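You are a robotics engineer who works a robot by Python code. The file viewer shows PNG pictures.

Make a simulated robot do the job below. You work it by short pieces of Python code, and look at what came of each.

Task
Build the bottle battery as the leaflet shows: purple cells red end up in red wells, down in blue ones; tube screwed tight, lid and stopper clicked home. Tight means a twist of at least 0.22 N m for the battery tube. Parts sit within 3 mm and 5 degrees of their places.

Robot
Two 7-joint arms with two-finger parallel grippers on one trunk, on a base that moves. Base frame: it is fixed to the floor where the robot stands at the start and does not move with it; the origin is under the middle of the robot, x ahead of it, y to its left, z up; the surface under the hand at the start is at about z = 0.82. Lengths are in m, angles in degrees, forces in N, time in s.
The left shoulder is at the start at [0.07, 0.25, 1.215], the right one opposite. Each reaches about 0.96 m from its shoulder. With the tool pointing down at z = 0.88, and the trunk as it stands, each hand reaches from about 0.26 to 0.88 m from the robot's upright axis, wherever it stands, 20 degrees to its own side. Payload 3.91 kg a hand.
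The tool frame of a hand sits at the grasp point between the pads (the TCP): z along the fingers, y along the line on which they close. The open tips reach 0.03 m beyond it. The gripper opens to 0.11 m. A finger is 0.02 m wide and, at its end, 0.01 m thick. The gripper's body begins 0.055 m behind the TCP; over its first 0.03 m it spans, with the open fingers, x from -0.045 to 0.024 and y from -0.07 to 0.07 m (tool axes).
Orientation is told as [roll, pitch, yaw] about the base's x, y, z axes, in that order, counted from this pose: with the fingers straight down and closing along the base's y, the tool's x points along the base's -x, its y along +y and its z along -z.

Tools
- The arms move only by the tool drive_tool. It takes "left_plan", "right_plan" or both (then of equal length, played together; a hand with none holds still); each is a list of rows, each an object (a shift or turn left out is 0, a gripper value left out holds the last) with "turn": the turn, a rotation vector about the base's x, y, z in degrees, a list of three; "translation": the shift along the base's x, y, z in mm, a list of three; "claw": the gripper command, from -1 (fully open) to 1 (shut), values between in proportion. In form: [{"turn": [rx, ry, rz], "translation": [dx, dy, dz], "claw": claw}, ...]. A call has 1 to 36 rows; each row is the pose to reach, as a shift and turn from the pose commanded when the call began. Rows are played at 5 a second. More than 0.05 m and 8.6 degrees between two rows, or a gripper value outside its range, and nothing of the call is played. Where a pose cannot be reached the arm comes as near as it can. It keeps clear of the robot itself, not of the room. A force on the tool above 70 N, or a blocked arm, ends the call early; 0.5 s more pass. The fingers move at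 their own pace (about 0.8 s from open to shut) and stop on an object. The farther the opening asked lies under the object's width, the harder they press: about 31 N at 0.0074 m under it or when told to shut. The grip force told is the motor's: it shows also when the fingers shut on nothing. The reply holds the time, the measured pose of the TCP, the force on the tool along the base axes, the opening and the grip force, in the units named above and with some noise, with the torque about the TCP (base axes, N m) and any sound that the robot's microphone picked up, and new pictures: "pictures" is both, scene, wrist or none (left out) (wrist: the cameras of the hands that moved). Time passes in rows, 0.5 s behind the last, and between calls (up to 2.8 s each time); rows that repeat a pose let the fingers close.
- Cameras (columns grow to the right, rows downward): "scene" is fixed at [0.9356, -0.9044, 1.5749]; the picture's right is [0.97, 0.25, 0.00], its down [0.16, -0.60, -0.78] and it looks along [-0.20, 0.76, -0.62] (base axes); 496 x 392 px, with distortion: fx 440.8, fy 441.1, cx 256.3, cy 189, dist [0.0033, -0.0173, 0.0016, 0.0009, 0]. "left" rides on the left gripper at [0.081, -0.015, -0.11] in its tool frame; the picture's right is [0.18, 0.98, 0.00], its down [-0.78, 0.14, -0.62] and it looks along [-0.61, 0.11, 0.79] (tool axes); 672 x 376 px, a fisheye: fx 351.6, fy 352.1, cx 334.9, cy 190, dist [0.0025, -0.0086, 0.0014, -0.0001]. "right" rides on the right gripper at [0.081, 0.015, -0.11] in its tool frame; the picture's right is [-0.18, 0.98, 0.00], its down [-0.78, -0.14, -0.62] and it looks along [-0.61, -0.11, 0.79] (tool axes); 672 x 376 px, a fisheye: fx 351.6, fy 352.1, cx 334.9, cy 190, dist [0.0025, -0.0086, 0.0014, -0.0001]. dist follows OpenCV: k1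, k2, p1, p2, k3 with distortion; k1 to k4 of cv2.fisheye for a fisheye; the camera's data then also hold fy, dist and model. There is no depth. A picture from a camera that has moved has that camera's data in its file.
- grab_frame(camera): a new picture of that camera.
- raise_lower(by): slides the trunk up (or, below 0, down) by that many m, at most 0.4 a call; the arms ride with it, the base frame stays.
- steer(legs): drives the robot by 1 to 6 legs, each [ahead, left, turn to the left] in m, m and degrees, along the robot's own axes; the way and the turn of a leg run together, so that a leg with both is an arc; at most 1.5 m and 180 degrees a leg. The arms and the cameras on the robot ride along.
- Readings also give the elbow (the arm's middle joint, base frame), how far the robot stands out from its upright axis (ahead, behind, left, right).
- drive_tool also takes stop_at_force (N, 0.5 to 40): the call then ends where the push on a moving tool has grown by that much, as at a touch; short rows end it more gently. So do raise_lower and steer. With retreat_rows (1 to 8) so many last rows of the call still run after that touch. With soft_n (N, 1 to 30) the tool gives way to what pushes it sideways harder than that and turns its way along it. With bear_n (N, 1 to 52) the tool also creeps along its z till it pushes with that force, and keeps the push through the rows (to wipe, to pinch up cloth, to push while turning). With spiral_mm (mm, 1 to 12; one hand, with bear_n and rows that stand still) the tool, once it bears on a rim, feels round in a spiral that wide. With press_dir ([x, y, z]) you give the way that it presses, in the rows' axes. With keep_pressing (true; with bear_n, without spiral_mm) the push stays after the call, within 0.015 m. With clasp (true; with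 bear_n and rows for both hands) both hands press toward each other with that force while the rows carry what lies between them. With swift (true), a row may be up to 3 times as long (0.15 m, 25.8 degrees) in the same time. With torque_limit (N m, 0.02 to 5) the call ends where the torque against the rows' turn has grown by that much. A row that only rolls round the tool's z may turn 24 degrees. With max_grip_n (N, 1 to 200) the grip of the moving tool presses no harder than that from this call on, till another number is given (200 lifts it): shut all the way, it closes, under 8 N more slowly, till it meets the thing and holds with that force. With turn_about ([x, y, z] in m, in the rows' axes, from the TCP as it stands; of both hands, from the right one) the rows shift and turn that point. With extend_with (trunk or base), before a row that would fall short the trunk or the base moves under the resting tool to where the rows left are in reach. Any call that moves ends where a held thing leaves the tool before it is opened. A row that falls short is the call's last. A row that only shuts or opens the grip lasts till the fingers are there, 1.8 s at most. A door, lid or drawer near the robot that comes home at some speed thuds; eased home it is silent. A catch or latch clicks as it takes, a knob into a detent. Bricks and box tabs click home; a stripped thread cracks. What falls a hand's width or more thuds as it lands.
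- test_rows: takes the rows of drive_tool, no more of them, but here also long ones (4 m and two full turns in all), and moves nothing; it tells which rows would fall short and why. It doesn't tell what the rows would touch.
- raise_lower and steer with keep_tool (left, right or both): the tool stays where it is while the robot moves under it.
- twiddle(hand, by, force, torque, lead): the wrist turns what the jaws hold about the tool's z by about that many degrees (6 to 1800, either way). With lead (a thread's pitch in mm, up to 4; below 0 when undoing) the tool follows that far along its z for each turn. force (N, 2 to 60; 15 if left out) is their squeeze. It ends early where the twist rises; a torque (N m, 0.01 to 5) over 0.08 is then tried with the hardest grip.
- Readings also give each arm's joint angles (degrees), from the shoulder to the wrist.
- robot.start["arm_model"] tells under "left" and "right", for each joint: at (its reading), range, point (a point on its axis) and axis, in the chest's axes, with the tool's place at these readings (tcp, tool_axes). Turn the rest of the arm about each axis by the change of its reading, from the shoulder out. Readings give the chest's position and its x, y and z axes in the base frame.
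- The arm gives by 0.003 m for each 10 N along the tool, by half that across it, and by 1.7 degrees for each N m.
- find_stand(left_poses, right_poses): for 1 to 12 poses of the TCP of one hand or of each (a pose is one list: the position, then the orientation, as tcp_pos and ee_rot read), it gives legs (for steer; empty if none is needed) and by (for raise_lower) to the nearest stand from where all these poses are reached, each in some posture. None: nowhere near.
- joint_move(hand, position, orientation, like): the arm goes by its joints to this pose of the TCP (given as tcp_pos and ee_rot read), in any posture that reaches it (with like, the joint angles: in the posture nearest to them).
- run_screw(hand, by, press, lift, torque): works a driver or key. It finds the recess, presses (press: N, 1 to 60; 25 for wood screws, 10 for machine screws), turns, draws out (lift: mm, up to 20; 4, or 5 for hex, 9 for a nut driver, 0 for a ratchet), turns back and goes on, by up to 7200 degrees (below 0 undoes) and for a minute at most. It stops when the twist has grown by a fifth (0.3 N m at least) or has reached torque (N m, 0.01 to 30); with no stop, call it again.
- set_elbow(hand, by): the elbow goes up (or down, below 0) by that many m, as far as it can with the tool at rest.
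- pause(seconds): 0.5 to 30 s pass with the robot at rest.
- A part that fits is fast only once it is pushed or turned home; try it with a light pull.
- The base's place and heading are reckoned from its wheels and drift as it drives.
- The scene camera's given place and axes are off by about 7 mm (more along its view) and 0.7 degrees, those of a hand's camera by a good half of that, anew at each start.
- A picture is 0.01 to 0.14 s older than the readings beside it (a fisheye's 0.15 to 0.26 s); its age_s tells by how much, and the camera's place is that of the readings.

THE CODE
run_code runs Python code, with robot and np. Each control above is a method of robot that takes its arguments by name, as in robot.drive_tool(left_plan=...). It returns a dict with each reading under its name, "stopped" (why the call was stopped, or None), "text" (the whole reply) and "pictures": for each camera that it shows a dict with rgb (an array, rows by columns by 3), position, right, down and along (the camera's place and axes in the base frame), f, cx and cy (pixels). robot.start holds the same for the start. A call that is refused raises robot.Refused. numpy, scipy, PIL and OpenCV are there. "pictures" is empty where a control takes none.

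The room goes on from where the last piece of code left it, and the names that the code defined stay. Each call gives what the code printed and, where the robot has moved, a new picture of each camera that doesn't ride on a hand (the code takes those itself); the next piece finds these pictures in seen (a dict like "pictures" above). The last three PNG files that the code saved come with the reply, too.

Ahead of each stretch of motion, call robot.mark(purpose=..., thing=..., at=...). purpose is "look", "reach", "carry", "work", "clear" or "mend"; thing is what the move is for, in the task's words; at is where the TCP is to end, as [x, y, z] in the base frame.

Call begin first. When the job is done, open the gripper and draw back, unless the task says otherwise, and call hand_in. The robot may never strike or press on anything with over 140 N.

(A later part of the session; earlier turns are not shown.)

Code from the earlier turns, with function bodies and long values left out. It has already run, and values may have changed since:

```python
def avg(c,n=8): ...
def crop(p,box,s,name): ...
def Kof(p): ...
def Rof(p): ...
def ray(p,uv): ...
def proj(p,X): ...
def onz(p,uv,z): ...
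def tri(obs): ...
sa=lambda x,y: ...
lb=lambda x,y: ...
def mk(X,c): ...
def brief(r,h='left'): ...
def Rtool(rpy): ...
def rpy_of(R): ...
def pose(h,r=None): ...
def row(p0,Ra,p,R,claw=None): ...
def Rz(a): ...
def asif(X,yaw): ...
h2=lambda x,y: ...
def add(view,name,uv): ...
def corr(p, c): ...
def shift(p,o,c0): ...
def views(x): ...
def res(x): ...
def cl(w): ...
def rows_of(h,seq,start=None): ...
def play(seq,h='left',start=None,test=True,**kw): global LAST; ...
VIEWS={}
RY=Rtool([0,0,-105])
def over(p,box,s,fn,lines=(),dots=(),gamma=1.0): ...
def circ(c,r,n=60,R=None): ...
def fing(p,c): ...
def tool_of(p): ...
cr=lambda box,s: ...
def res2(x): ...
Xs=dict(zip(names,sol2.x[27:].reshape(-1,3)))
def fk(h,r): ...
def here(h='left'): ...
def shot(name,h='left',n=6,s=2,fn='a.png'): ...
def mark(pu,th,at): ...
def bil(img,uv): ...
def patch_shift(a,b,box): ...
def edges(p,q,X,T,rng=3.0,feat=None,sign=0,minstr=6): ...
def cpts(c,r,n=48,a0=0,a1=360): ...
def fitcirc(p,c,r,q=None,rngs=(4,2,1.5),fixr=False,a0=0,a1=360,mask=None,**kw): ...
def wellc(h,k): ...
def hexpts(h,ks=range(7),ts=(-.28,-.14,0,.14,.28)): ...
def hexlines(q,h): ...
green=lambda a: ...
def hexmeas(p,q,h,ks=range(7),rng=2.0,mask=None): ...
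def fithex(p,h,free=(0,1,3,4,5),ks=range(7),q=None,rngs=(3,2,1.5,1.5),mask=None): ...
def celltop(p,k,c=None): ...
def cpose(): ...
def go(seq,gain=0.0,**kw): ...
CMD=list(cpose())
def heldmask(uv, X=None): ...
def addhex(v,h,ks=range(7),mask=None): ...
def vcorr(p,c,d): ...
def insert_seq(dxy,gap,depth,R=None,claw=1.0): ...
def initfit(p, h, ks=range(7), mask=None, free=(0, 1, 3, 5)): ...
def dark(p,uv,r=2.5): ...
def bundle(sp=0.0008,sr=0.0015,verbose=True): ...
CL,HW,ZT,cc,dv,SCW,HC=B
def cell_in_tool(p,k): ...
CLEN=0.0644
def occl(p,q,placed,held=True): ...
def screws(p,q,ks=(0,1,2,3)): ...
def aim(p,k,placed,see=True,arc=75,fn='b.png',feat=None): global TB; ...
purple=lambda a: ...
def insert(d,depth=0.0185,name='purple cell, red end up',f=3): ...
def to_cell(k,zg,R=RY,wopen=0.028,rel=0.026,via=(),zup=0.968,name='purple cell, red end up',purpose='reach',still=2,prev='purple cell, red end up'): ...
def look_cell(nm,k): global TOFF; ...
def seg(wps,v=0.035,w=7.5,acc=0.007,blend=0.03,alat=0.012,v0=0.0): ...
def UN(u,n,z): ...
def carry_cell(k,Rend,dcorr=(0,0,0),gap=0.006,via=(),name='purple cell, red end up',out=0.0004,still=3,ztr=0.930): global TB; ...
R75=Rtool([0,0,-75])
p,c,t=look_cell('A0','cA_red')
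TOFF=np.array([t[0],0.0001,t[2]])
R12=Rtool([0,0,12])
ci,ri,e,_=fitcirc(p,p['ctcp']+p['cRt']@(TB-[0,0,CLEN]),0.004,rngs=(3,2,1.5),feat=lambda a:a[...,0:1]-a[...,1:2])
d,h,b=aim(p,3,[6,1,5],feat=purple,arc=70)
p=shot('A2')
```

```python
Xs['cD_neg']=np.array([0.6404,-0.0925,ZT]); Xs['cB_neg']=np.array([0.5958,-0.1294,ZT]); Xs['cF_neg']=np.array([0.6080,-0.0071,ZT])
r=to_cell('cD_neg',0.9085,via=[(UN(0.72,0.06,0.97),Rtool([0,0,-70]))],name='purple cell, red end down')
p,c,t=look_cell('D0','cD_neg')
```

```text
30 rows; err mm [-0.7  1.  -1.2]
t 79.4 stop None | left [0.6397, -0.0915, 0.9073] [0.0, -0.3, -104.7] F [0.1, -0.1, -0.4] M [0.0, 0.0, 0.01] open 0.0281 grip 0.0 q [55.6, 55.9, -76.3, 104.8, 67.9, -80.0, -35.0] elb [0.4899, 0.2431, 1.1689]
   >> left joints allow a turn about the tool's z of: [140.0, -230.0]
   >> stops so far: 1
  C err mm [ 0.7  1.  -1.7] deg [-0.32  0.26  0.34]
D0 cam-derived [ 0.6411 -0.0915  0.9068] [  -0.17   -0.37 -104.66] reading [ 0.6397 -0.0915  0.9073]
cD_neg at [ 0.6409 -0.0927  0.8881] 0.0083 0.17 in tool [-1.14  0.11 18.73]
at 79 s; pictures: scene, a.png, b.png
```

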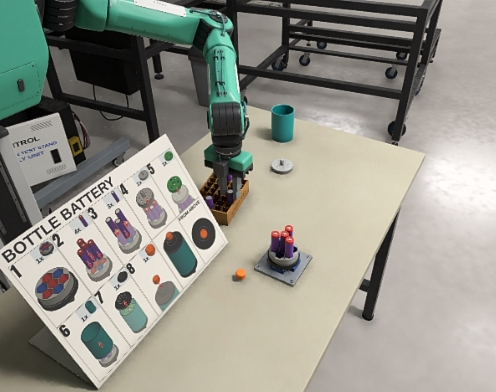

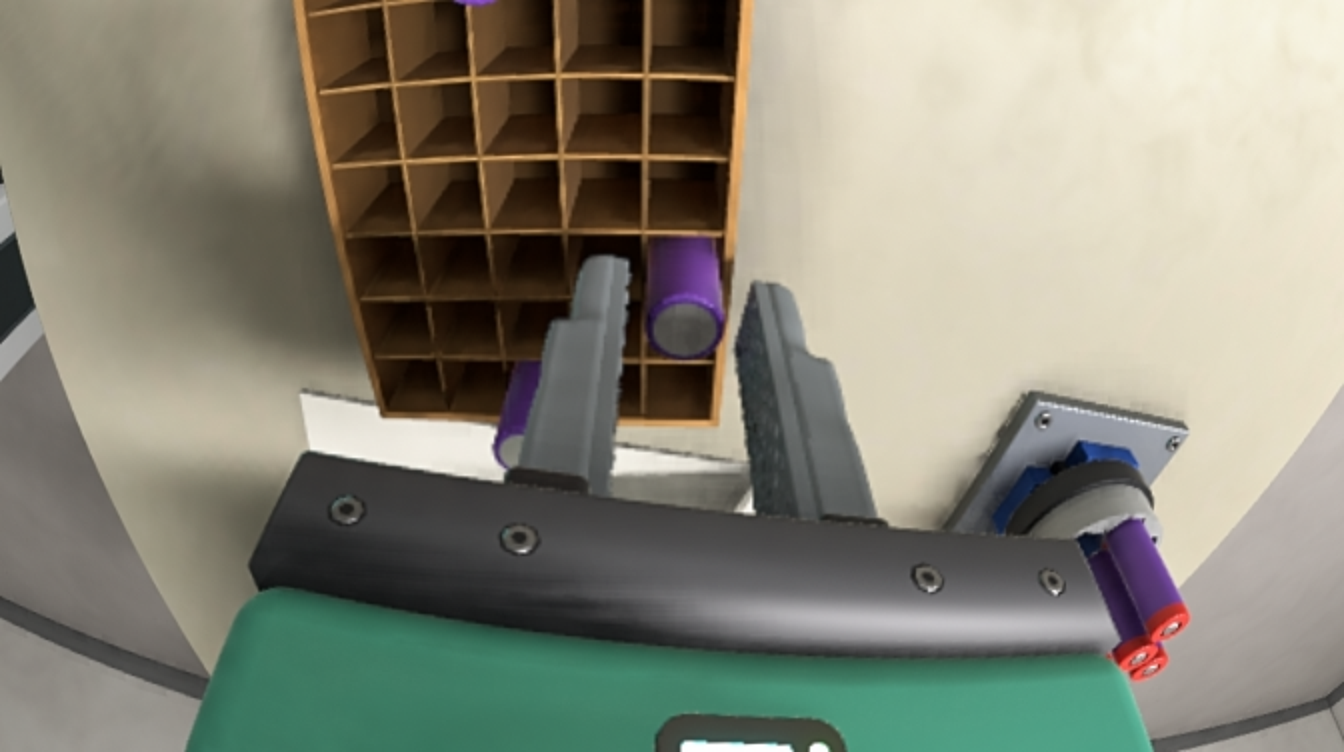

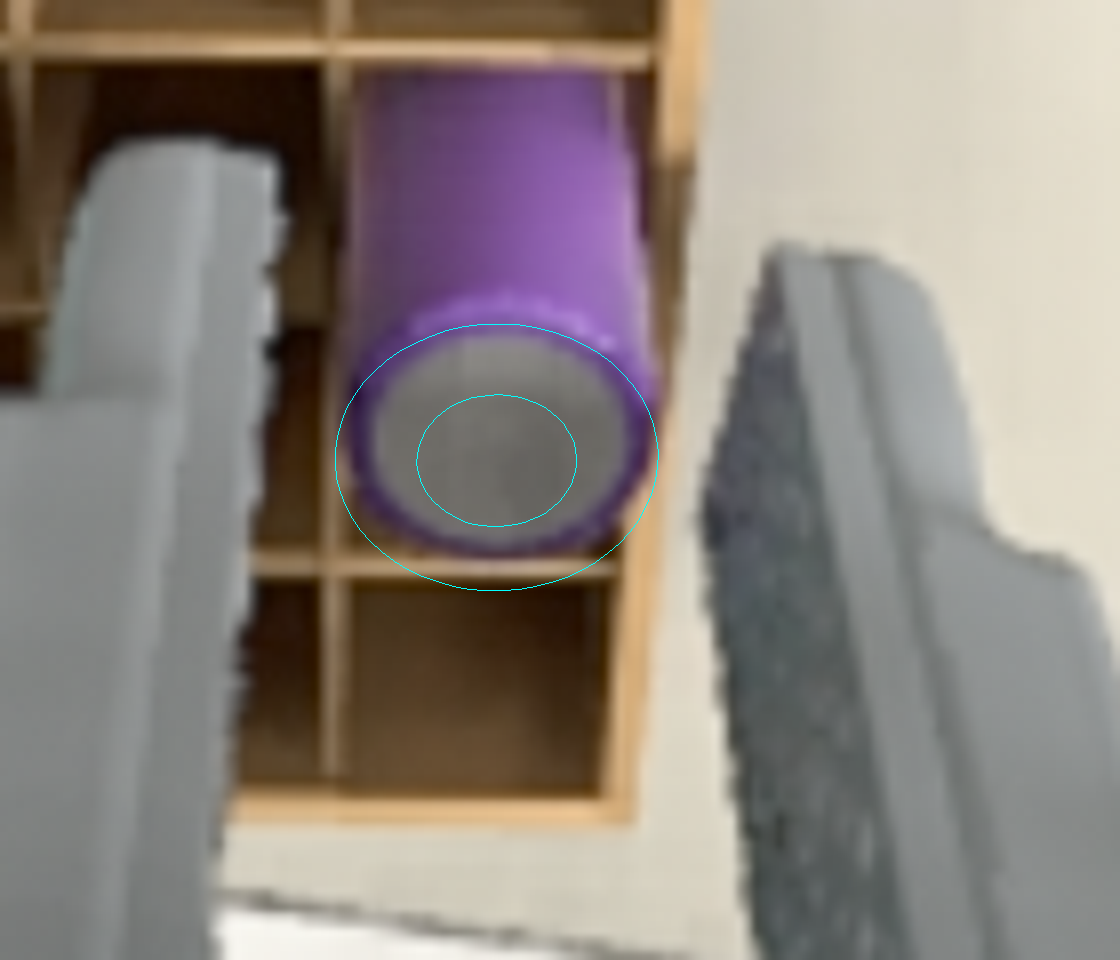

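```python
def celltop(p,k,c=None):
    c=np.array(Xs[k] if c is None else c); 
    if c is None or abs(c[2]-ZT)<1e-3: c[2]=ZT
    if 'red' in k: return fitcirc(p,c,0.0045,feat=green,rngs=(3,2,1.5))[:3]
    q=corr(p,CL); F=purple(p['f64']); best=None
    ui=proj(q,circ(c,.0062,24)); uo=proj(q,circ(c,.0080,24))
    for du in np.arange(-6,6.1,1):
        for dv in np.arange(-6,6.1,1):
            sc=(bil(F,uo+[du,dv])-bil(F,ui+[du,dv])).mean()
            if best is None or sc>best[0]: best=(sc,du,dv)
    c=onz(q,proj(q,c)+best[1:],c[2])
    return fitcirc(p,c,0.0072,feat=purple,rngs=(1.5,1.2))[:3]
c,t=cell_in_tool(VIEWS['D0'],'cD_neg')
def grip_draw(t,name='purple cell, red end down',ztop=None):
    global TB,TOFF
    m=cpose(); a=CMD[0].copy(); Ra=CMD[1]
    dy=t[1]-0.0001; dc=m[1][:,1]*dy if abs(dy)>0.0005 else np.zeros(3)
    a=a+dc; top=m[0]+m[1]@t; top=top-m[1][:,1]*(dy)+dc
    TB=m[1].T@(top-[0,0,CLEN]-m[0]-dc); print('corr',dc*1000,'bottom in tool',TB)
    s1=([(a,Ra,None)] if np.linalg.norm(dc)>0 else [])+[(a,Ra,1.0)]+[(a+[0,0,z],Ra,1.0) for z in(.0015,.005,.010,.016,.023,.030,.036,.040,.042)]
    mark('carry',name,s1[-1][0]); return go(s1)
r=grip_draw(t)
p=shot('D1')
over(p,(290,70,400,200),8,'b.png',gamma=.7)
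```

```text
cD_neg at [ 0.6412 -0.0911  0.8881] 0.007 0.04 in tool [ 0.47 -0.01 18.72]
corr [0. 0. 0.] bottom in tool [0.0009 0.0003 0.0831]
10 rows; err mm [-0.9  0.6 -2.3]
t 82.0 stop None | left [0.6395, -0.0919, 0.9482] [-0.1, -0.3, -104.7] F [-0.8, 0.1, -1.4] M [0.01, -0.01, -0.01] open 0.017 grip 31.0 q [59.2, 57.2, -75.3, 107.5, 71.1, -83.6, -34.3] elb [0.4976, 0.2519, 1.1861]
   >> left joints allow a turn about the tool's z of: [140.0, -210.0]
   >> stops so far: 1
  C err mm [ 0.3 -0.2 -1.6] deg [-0.36  0.23  0.28]
D1 cam-derived [ 0.6407 -0.0927  0.9489] [  -0.13   -0.41 -104.72] reading [ 0.6395 -0.0919  0.9482]
at 82 s; pictures: scene, a.png, b.png
```

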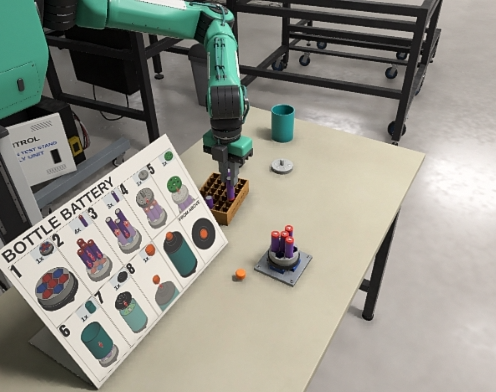

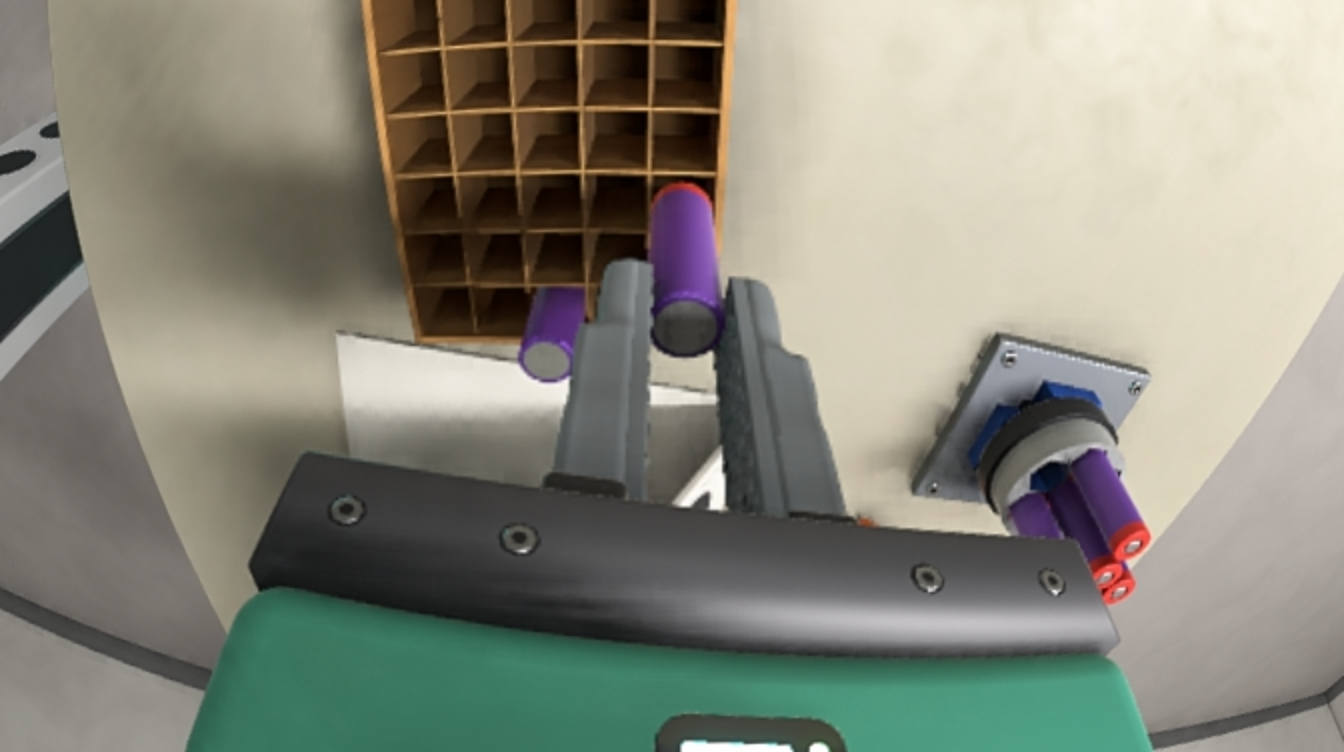

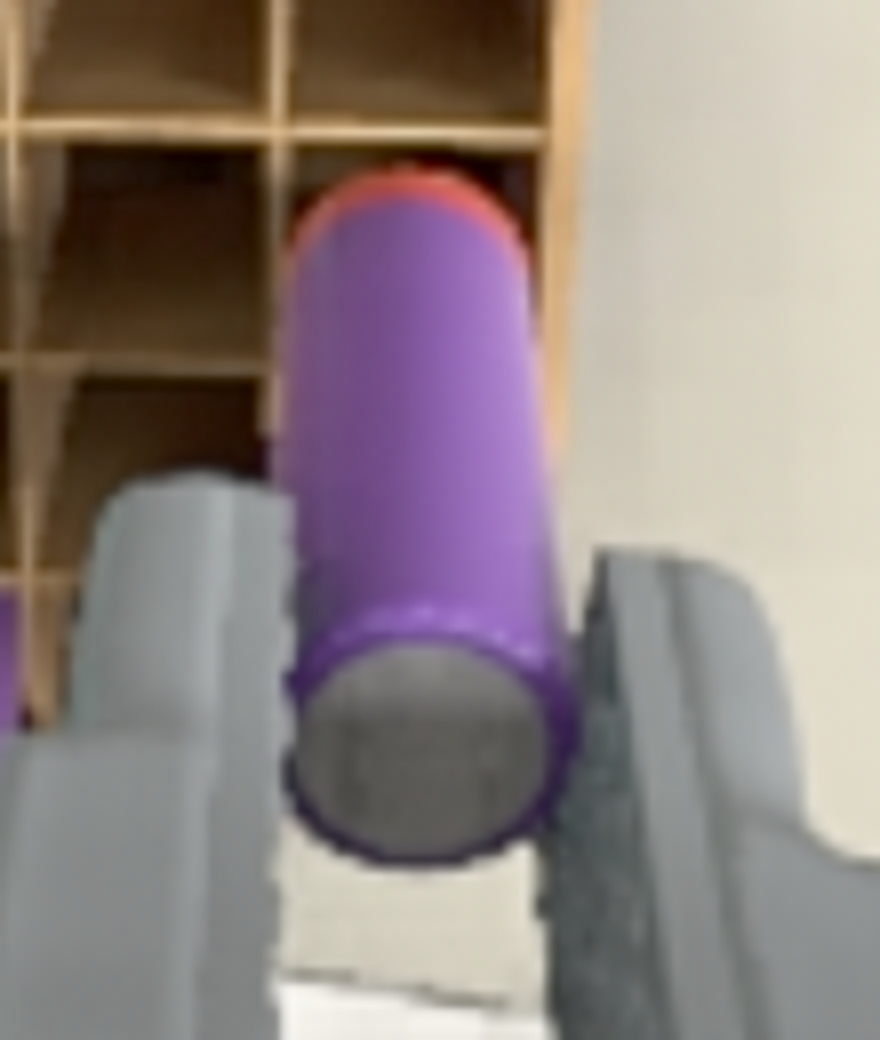

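```python
redf=lambda a:a[...,0:1]-a[...,1:2]
def held_neg(p):
    """tool-frame place of the held cell's lower (red) end and top"""
    q=corr(p,CL); b=p['ctcp']+p['cRt']@TB; xa=np.degrees(np.arctan2(p['cRt'][1,0],p['cRt'][0,0]))
    top,r_,e=celltop(p,'neg',b+[0,0,CLEN+1e-9]) if abs(b[2]+CLEN-ZT)>2e-3 else (None,0,0)
    band,_,e2,u2=fitcirc(p,b+[0,0,.0062],0.0091,a0=xa-65,a1=xa+65,rngs=(2.5,1.5,1.5),fixr=True,feat=lambda a:a[...,2:3])
    cb,_,e3,u3=fitcirc(p,[band[0],band[1],b[2]+.0013],0.0091,a0=xa-65,a1=xa+65,rngs=(1.8,1.2),fixr=True,feat=redf)
    T=lambda X:(p['cRt'].T@(X-p['ctcp'])*1000).round(2)
    print('top',T(top),round(e,2),'band',T(band),round(e2,2),'end',T(cb),round(e3,2),'prior',(TB*1000).round(2))
    return top,band,cb,u2,u3
p=VIEWS['D1']; top,band,cb,u2,u3=held_neg(p); q=corr(p,CL)
over(p,(310,80,380,190),10,'b.png',[(proj(q,circ(cb,.0091)),'cyan'),(proj(q,circ(band,.0091)),'cyan'),(proj(q,circ(top,.0071)),'cyan')],dots=[(u2,'yellow'),(u3,'lime')],gamma=.7)
# the red band's width, from a cell held red end up
pg=VIEWS['G1']; bg=np.array([0.8158,-0.2160,0.8743+CLEN])
for dz in(.005,.006,.007):
    print(dz,fitcirc(pg,bg-[0,0,dz],0.0091,a0=75-50,a1=75+50,rngs=(2.5,1.5),fixr=True,feat=lambda a:a[...,2:3])[0]-bg)
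```

```text
top [ 1.2   0.02 18.72] 0.04 band [ 1.24  0.25 76.92] 0.14 end [ 1.51  0.03 81.82] 0.06 prior [ 0.89  0.29 83.12]
0.005 [ 0.0003  0.0003 -0.005 ]
0.006 [ 0.0003 -0.0003 -0.006 ]
0.007 [ 0.0003 -0.001  -0.007 ]
at 82 s; pictures: b.png
```

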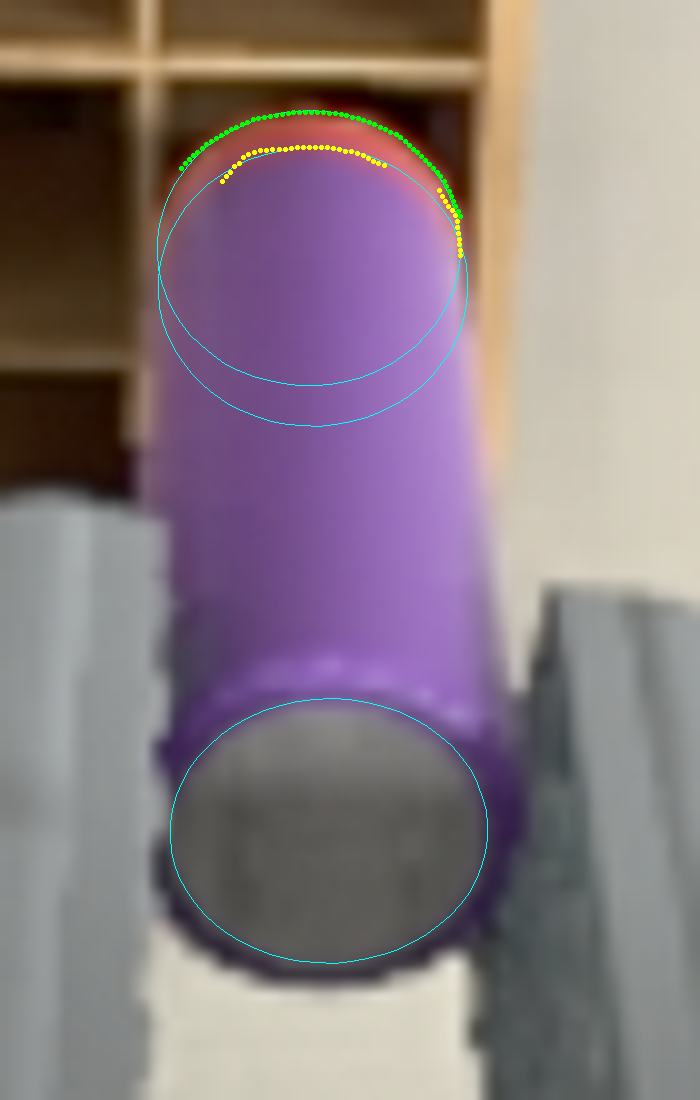

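```python
TB=np.array([0.0011,0.0001,0.0834])
def carry_on(k,Rend,gap=0.006,via=(),name='purple cell, red end down',out=0.0004,still=3,ztr=0.930):
    a=CMD[0].copy(); Ra=CMD[1]; w=wellc(HW,k); o=(w-HW[:3]); o/=np.linalg.norm(o); tcp=lambda b,R:b-R@TB
    zt=ztr-(Ra@TB)[2]
    wp=[(a,Ra,1.0),([a[0],a[1],zt],Ra,1.0)]+[([v[0][0],v[0][1],zt],v[1],1.0) for v in via]+[(tcp(np.array([*(w+o*.003)[:2],ztr]),Rend),Rend,1.0),(tcp(w+o*out+[0,0,gap],Rend),Rend,1.0)]
    s2=seg(wp,blend=[0,.035]+[.04]*len(via)+[.016,0],v=0.032,acc=0.006); s2+=[s2[-1]]*still
    mark('carry',name,s2[-1][0]); return go(s2)
m=cpose(); CMD[0]=CMD[0]+0.5*(m[0]-CMD[0])
r=carry_on(4,RY)
p=shot('D2')
top,r_,e=celltop(p,'neg',p['ctcp']+p['cRt']@(TB-[0,0,CLEN])); print('top',(p['cRt'].T@(top-p['ctcp'])*1000).round(2),e)
d,h,b=aim(p,4,[6,1,5,3],see=False)
```

```text
22 rows; err mm [-1.5  0.9  0.1]
t 86.5 stop None | left [0.8019, -0.2565, 0.9573] [-0.1, -0.3, -104.7] F [0.5, 0.3, 0.5] M [0.0, -0.01, -0.06] open 0.017 grip 31.3 q [70.2, 25.4, -75.5, 60.8, 71.9, -85.9, -49.8] elb [0.5681, 0.0382, 1.1812]
   >> left joints allow a turn about the tool's z of: [120.0, -230.0]
   >> stops so far: 1
  C err mm [-0.6  0.9  0.1] deg [-0.33  0.24  0.29]
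D2 cam-derived [ 0.8028 -0.2565  0.9573] [  -0.15   -0.38 -104.71] reading [ 0.8019 -0.2565  0.9573]
top [ 0.91  0.1  19.  ] 0.023593041300716024
holder [ 0.809  -0.2353] d [-0.4  1. ] 0.12 40
screws {1: [-0.2, 0.6], 2: [-0.5, 0.6], 3: [2.3, -7.4]}
shift mm [ 0.6   1.   -6.09]
at 87 s; pictures: scene, a.png, b.png
```

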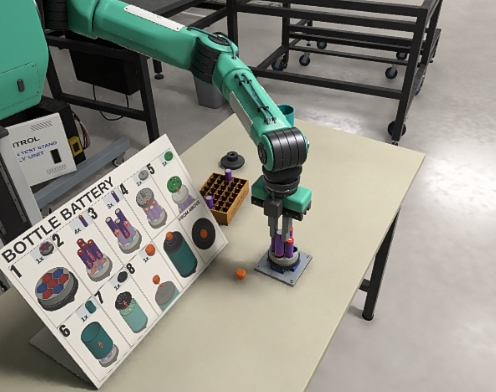

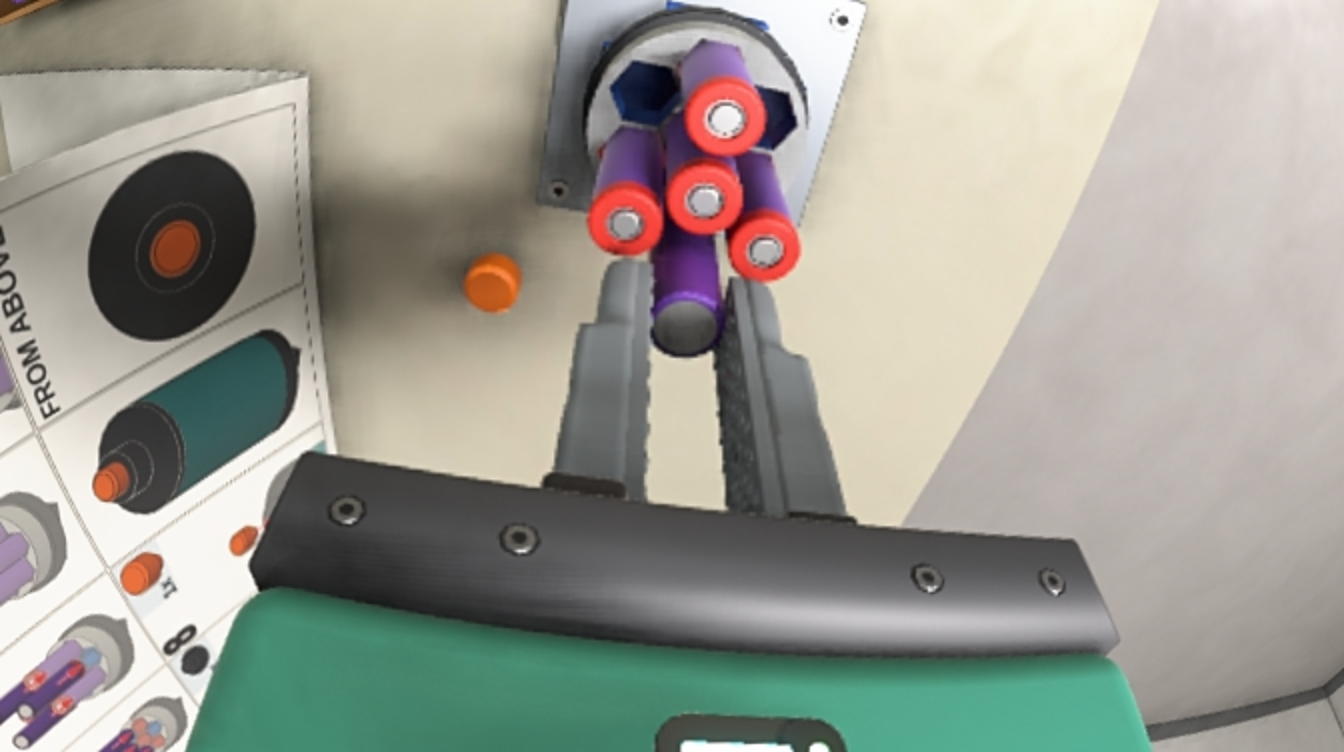

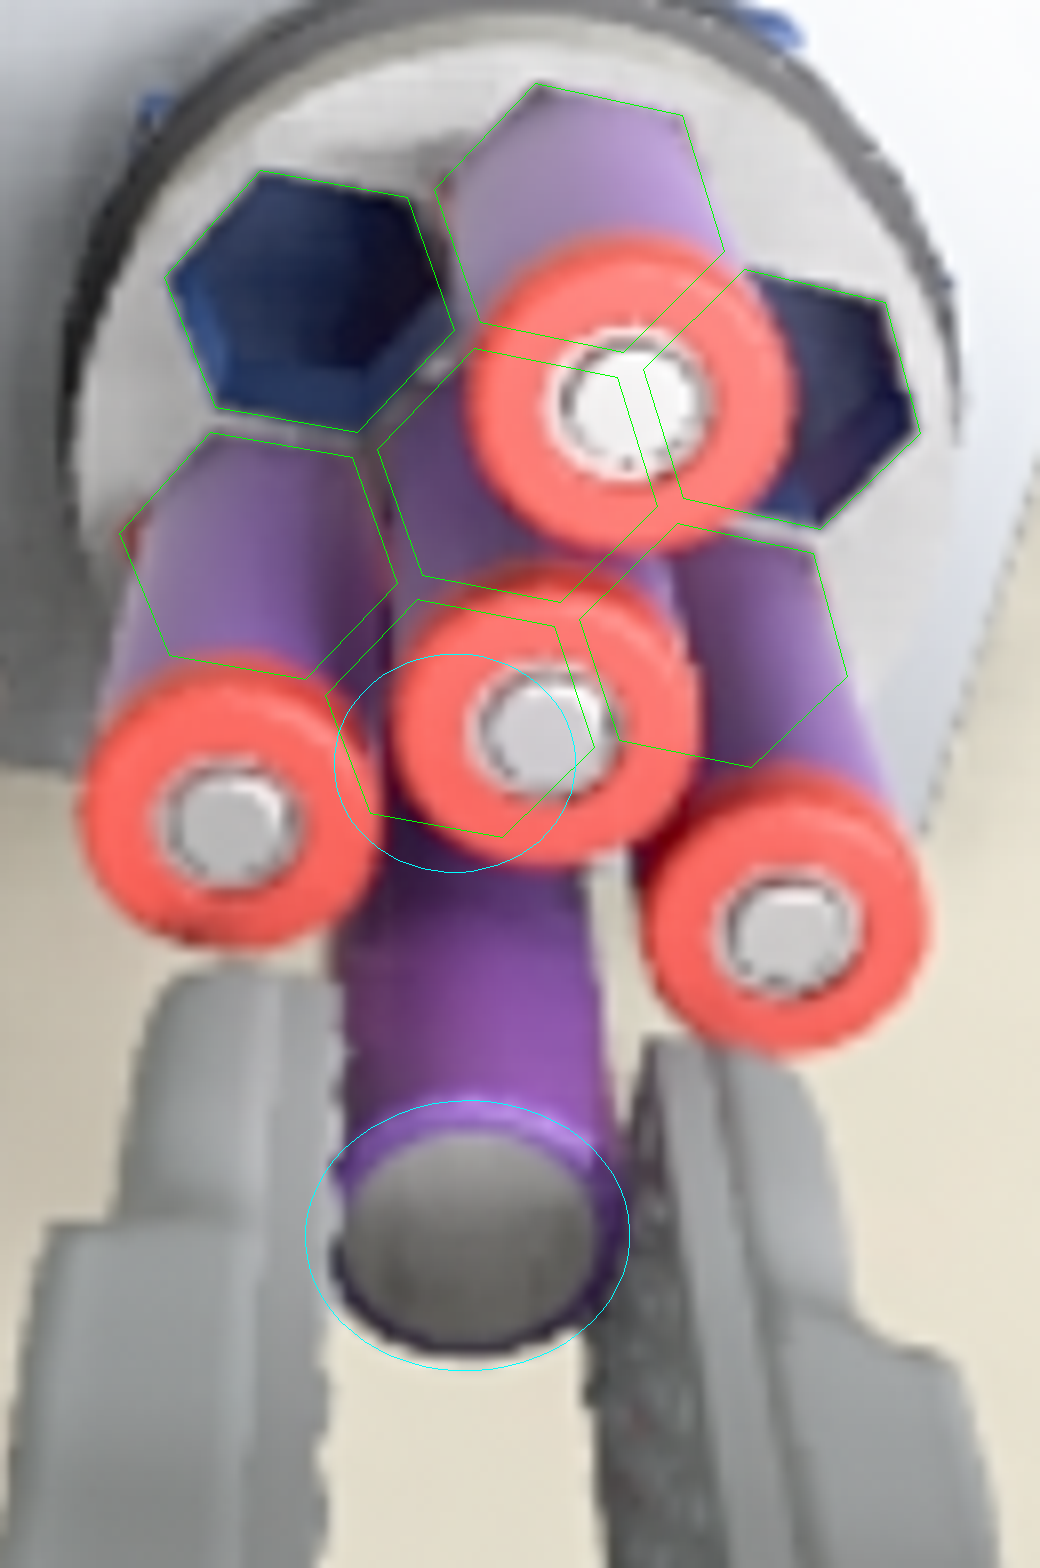

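```python
for k in(6,1,3,5):
    c,r_,e,_=fitcirc(p,wellc(h,k)+[0,0,.0484],0.0046,feat=redf,rngs=(2.5,1.5)); print(k,((c-wellc(h,k))*1000).round(2),round(r_,5))
def insert_part(d,depth=0.0042,name='purple cell, red end down'):
    a=CMD[0].copy(); R=CMD[1]; dd=np.array([d[0],d[1],0]); gap=-d[2]; z0=cpose()[0][2]
    zs=[gap*.25,gap*.55,gap-.0012,gap,gap+.0012,gap+.0024,gap+.0034,gap+depth]
    seq=[(a+dd*(0.7 if i==0 else 1)-[0,0,z],R,1.0) for i,z in enumerate(zs)]
    mark('carry',name,seq[-1][0]); r=go(seq,stop_at_force=2.5); print('depth reached mm',round((z0-cpose()[0][2]+d[2])*1000,1)); return r
r=insert_part(d); p=shot('D3')
top,r_,e=celltop(p,'neg',p['ctcp']+p['cRt']@(TB-[0,0,CLEN])); print('top',(p['cRt'].T@(top-p['ctcp'])*1000).round(2),e)
d,h,b=aim(p,4,[6,1,5,3],see=False)
```

```text
6 [ 0.11  0.21 48.4 ] 0.00457
1 [ 0.21  0.53 48.4 ] 0.00464
3 [ 0.65  0.56 48.4 ] 0.00453
5 [ 0.05  0.47 48.4 ] 0.00459
8 rows; err mm [-1.1  1.1 -1. ]
t 89.0 stop stopped in row 8 (left hand): the force on the tool changed by as much as was asked; the commanded pose now lies on the row's line, as far along as the tool got | left [0.8029, -0.2553, 0.9459] [0.0, -0.2, -104.7] F [1.1, 0.3, 0.8] M [0.01, -0.07, -0.01] open 0.017 grip 30.8 q [69.5, 25.2, -75.6, 60.2, 71.5, -85.1, -50.1] elb [0.5723, 0.0366, 1.1751]
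   >> left joints allow a turn about the tool's z of: [120.0, -230.0]
   >> stops so far: 1
   >> stopped in row 8 (left hand): the force on the tool changed by as much as was asked; the commanded pose now lies on the row's line, as far along as the tool got
depth reached mm 4.0
D3 cam-derived [ 0.8042 -0.2567  0.9473] [  -0.05   -0.19 -104.79] reading [ 0.8029 -0.2553  0.9459]
top [ 0.9   0.05 19.  ] 0.034891217014320144
holder [ 0.8103 -0.2362] d [0.8 0.2] 0.17 39
screws {1: [0.8, -0.4], 2: [1.0, -0.2], 3: [-9.8, 5.1]}
shift mm [0.22 0.09 3.95]
at 89 s; pictures: scene, a.png, b.png
```

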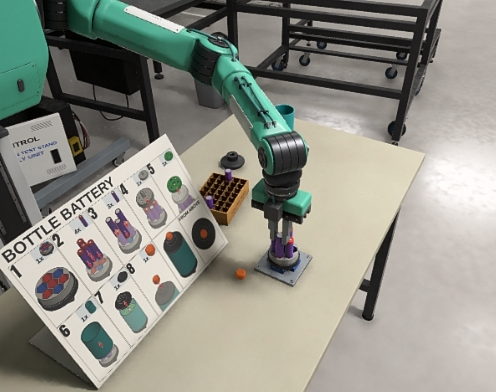

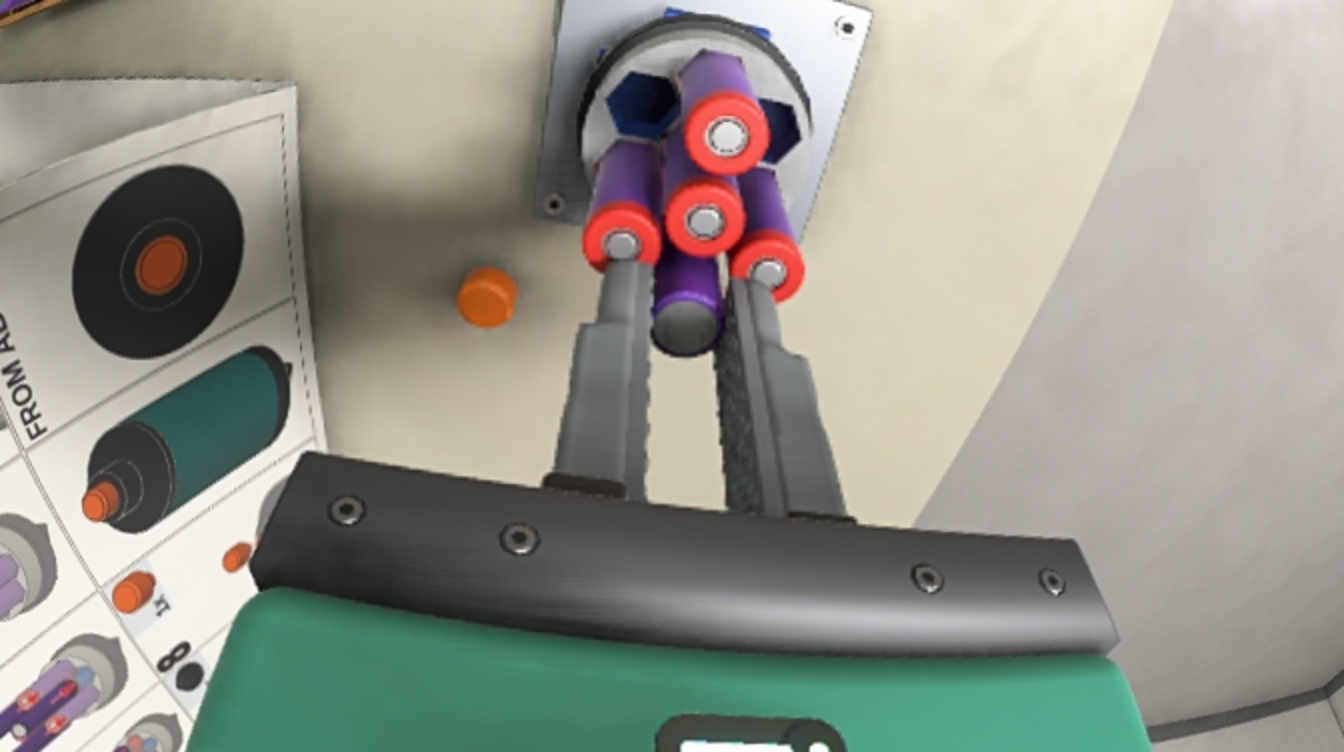

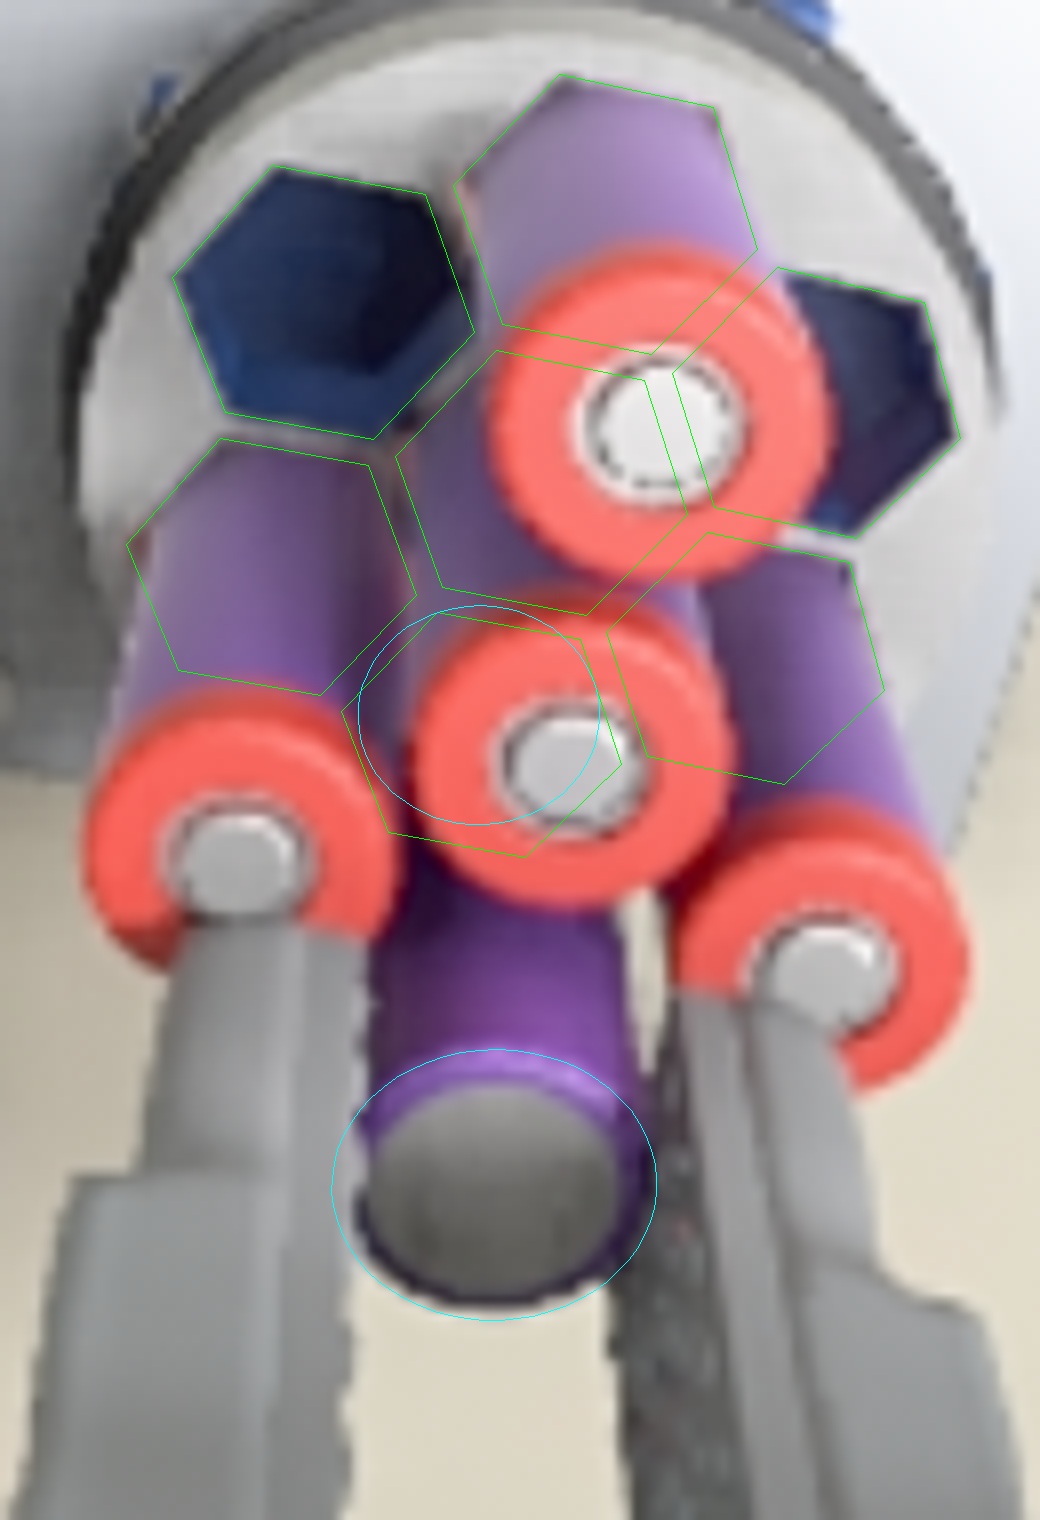

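```python
def release_drop(nm,k):
    a=CMD[0]+[0,0,.0006]; mark('clear','purple cell, red end down',a)
    r=go([(a,CMD[1],cl(.023))]*3,test=False); p=shot(nm)
    w=wellc(h,k); c,r_,e=celltop(p,'neg',w+[0,0,.0484]); print('top against a seated top, mm',((c-w)[:2]*1000).round(2),round(r_,5),round(e,2))
    over(p,(280,40,420,200),7,'b.png',[(proj(corr(p,CL),circ(w+[0,0,.0484],.0071)),'cyan')],gamma=.7)
release_drop('D4',4)
```

```text
3 rows; err mm [-1.6  1.3 -1.7]
t 90.1 stop None | left [0.8026, -0.2554, 0.9462] [-0.1, -0.2, -104.7] F [0.0, 0.4, -0.3] M [0.01, 0.03, -0.04] open 0.023 grip 0.0 q [69.6, 25.2, -75.6, 60.2, 71.5, -85.2, -50.1] elb [0.5723, 0.0366, 1.1751]
   >> left joints allow a turn about the tool's z of: [120.0, -230.0]
   >> stops so far: 1
  C err mm [-0.3 -0.1 -0.3] deg [0.06 0.04 0.01]
D4 cam-derived [ 0.804  -0.2568  0.9476] [  -0.11   -0.14 -104.78] reading [ 0.8026 -0.2554  0.9462]
top against a seated top, mm [0.17 0.31] 0.00691 0.05
at 90 s; pictures: scene, a.png, b.png
```

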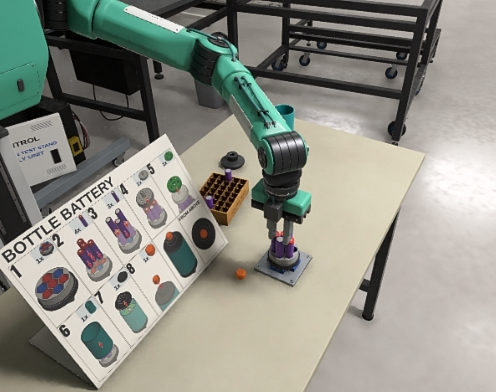

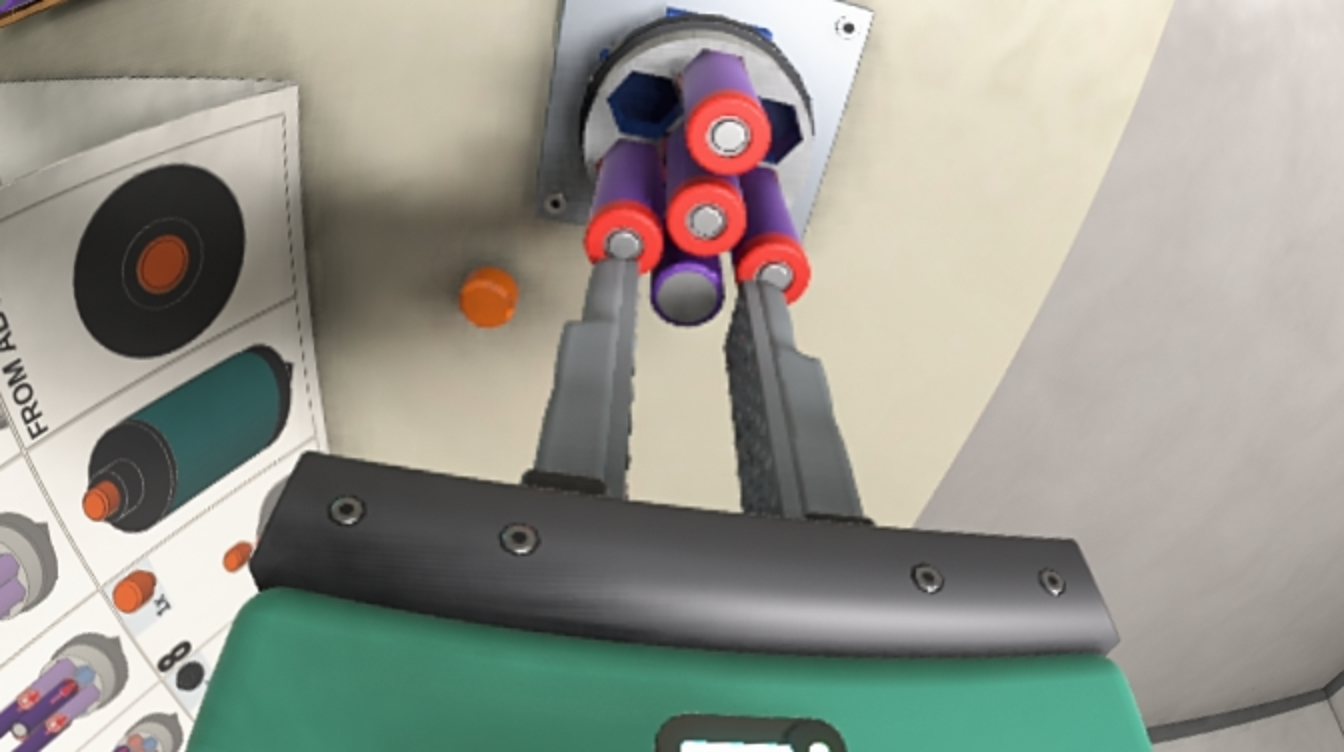

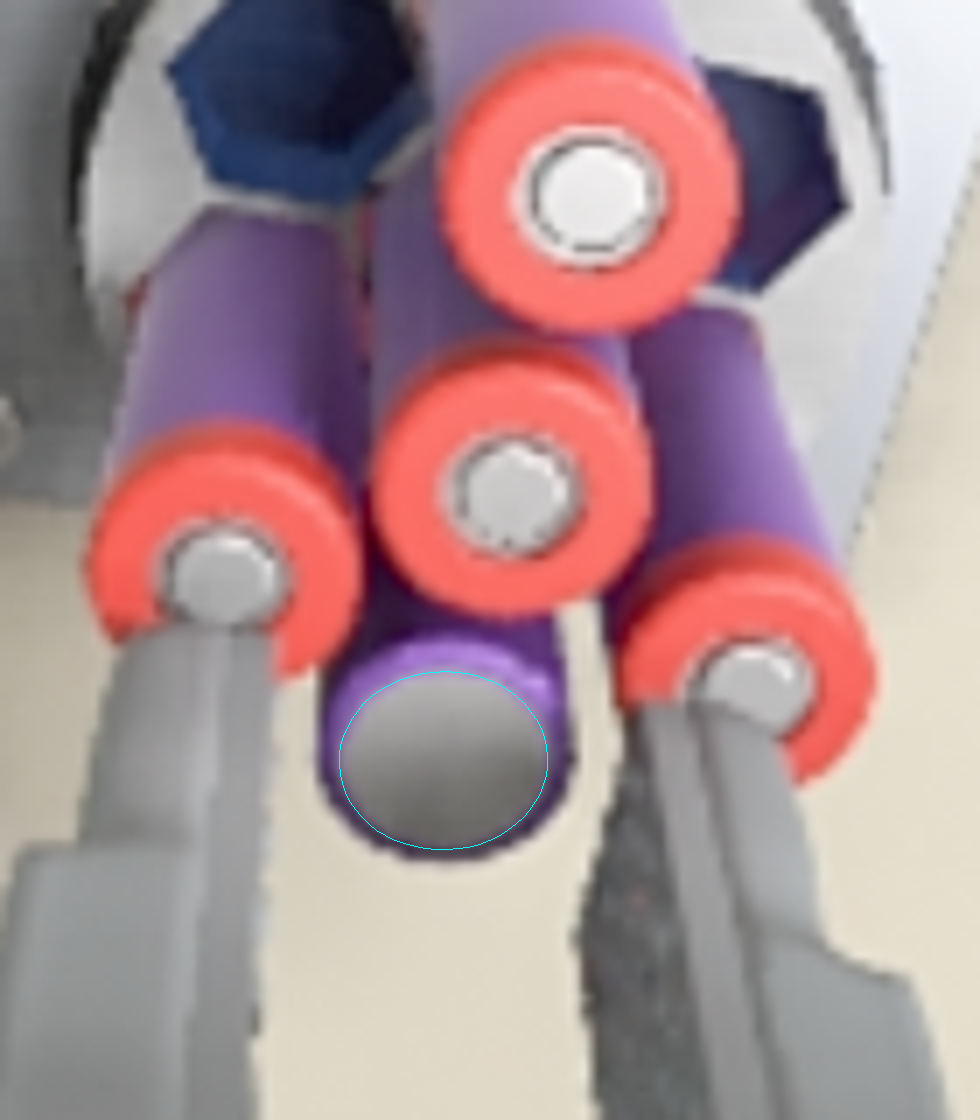

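```python
def to_cell(k,zg,R=RY,wopen=0.028,rel=0.026,via=(),zup=0.968,name='purple cell, red end down',purpose='reach',still=2,opened=False,lean=False):
    a=CMD[0].copy(); Ra=CMD[1]; c=Xs[k]; g=np.array([c[0],c[1],zg])
    if lean: g=np.array([c[0],c[1],zg-0.025])-R[:,2]*0.025
    up=np.array([a[0],a[1],max(zup,a[2]+0.02)])
    seq=([] if opened else [(a,Ra,cl(rel))])+seg([(a,Ra,cl(rel)),(up,Ra,cl(rel))]+[(v[0],v[1],cl(wopen)) for v in via]+[([g[0],g[1],0.968],R,cl(wopen)),(g,R,cl(wopen))],v=0.035,acc=0.006,blend=[0,.014]+[.04]*len(via)+[.035,0])
    seq+=[seq[-1]]*still
    mark(purpose,name,g)
    return go(seq)
r=to_cell('cF_neg',0.9085,rel=0.023,opened=True)
p,c,t=look_cell('F0','cF_neg')
```

```text
20 rows; err mm [-1.3  0.5 -1. ]
t 94.2 stop None | left [0.6067, -0.0066, 0.9075] [0.2, 0.0, -105.2] F [0.2, 0.1, 0.7] M [0.03, 0.0, 0.0] open 0.028 grip 0.1 q [52.0, 68.8, -77.0, 112.8, 68.3, -74.4, -38.5] elb [0.4462, 0.3149, 1.2022]
   >> left joints allow a turn about the tool's z of: [130.0, -210.0]
   >> stops so far: 1
  C err mm [-1.8  0.6 -1. ] deg [-0.08 -0.09 -0.19]
F0 cam-derived [ 0.6062 -0.0065  0.9075] [   0.1    -0.05 -105.19] reading [ 0.6067 -0.0066  0.9075]
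cF_neg at [ 0.6073 -0.0058  0.8881] 0.007 0.04 in tool [ 1.04  0.79 19.44]
at 94 s; pictures: scene, a.png, b.png
```

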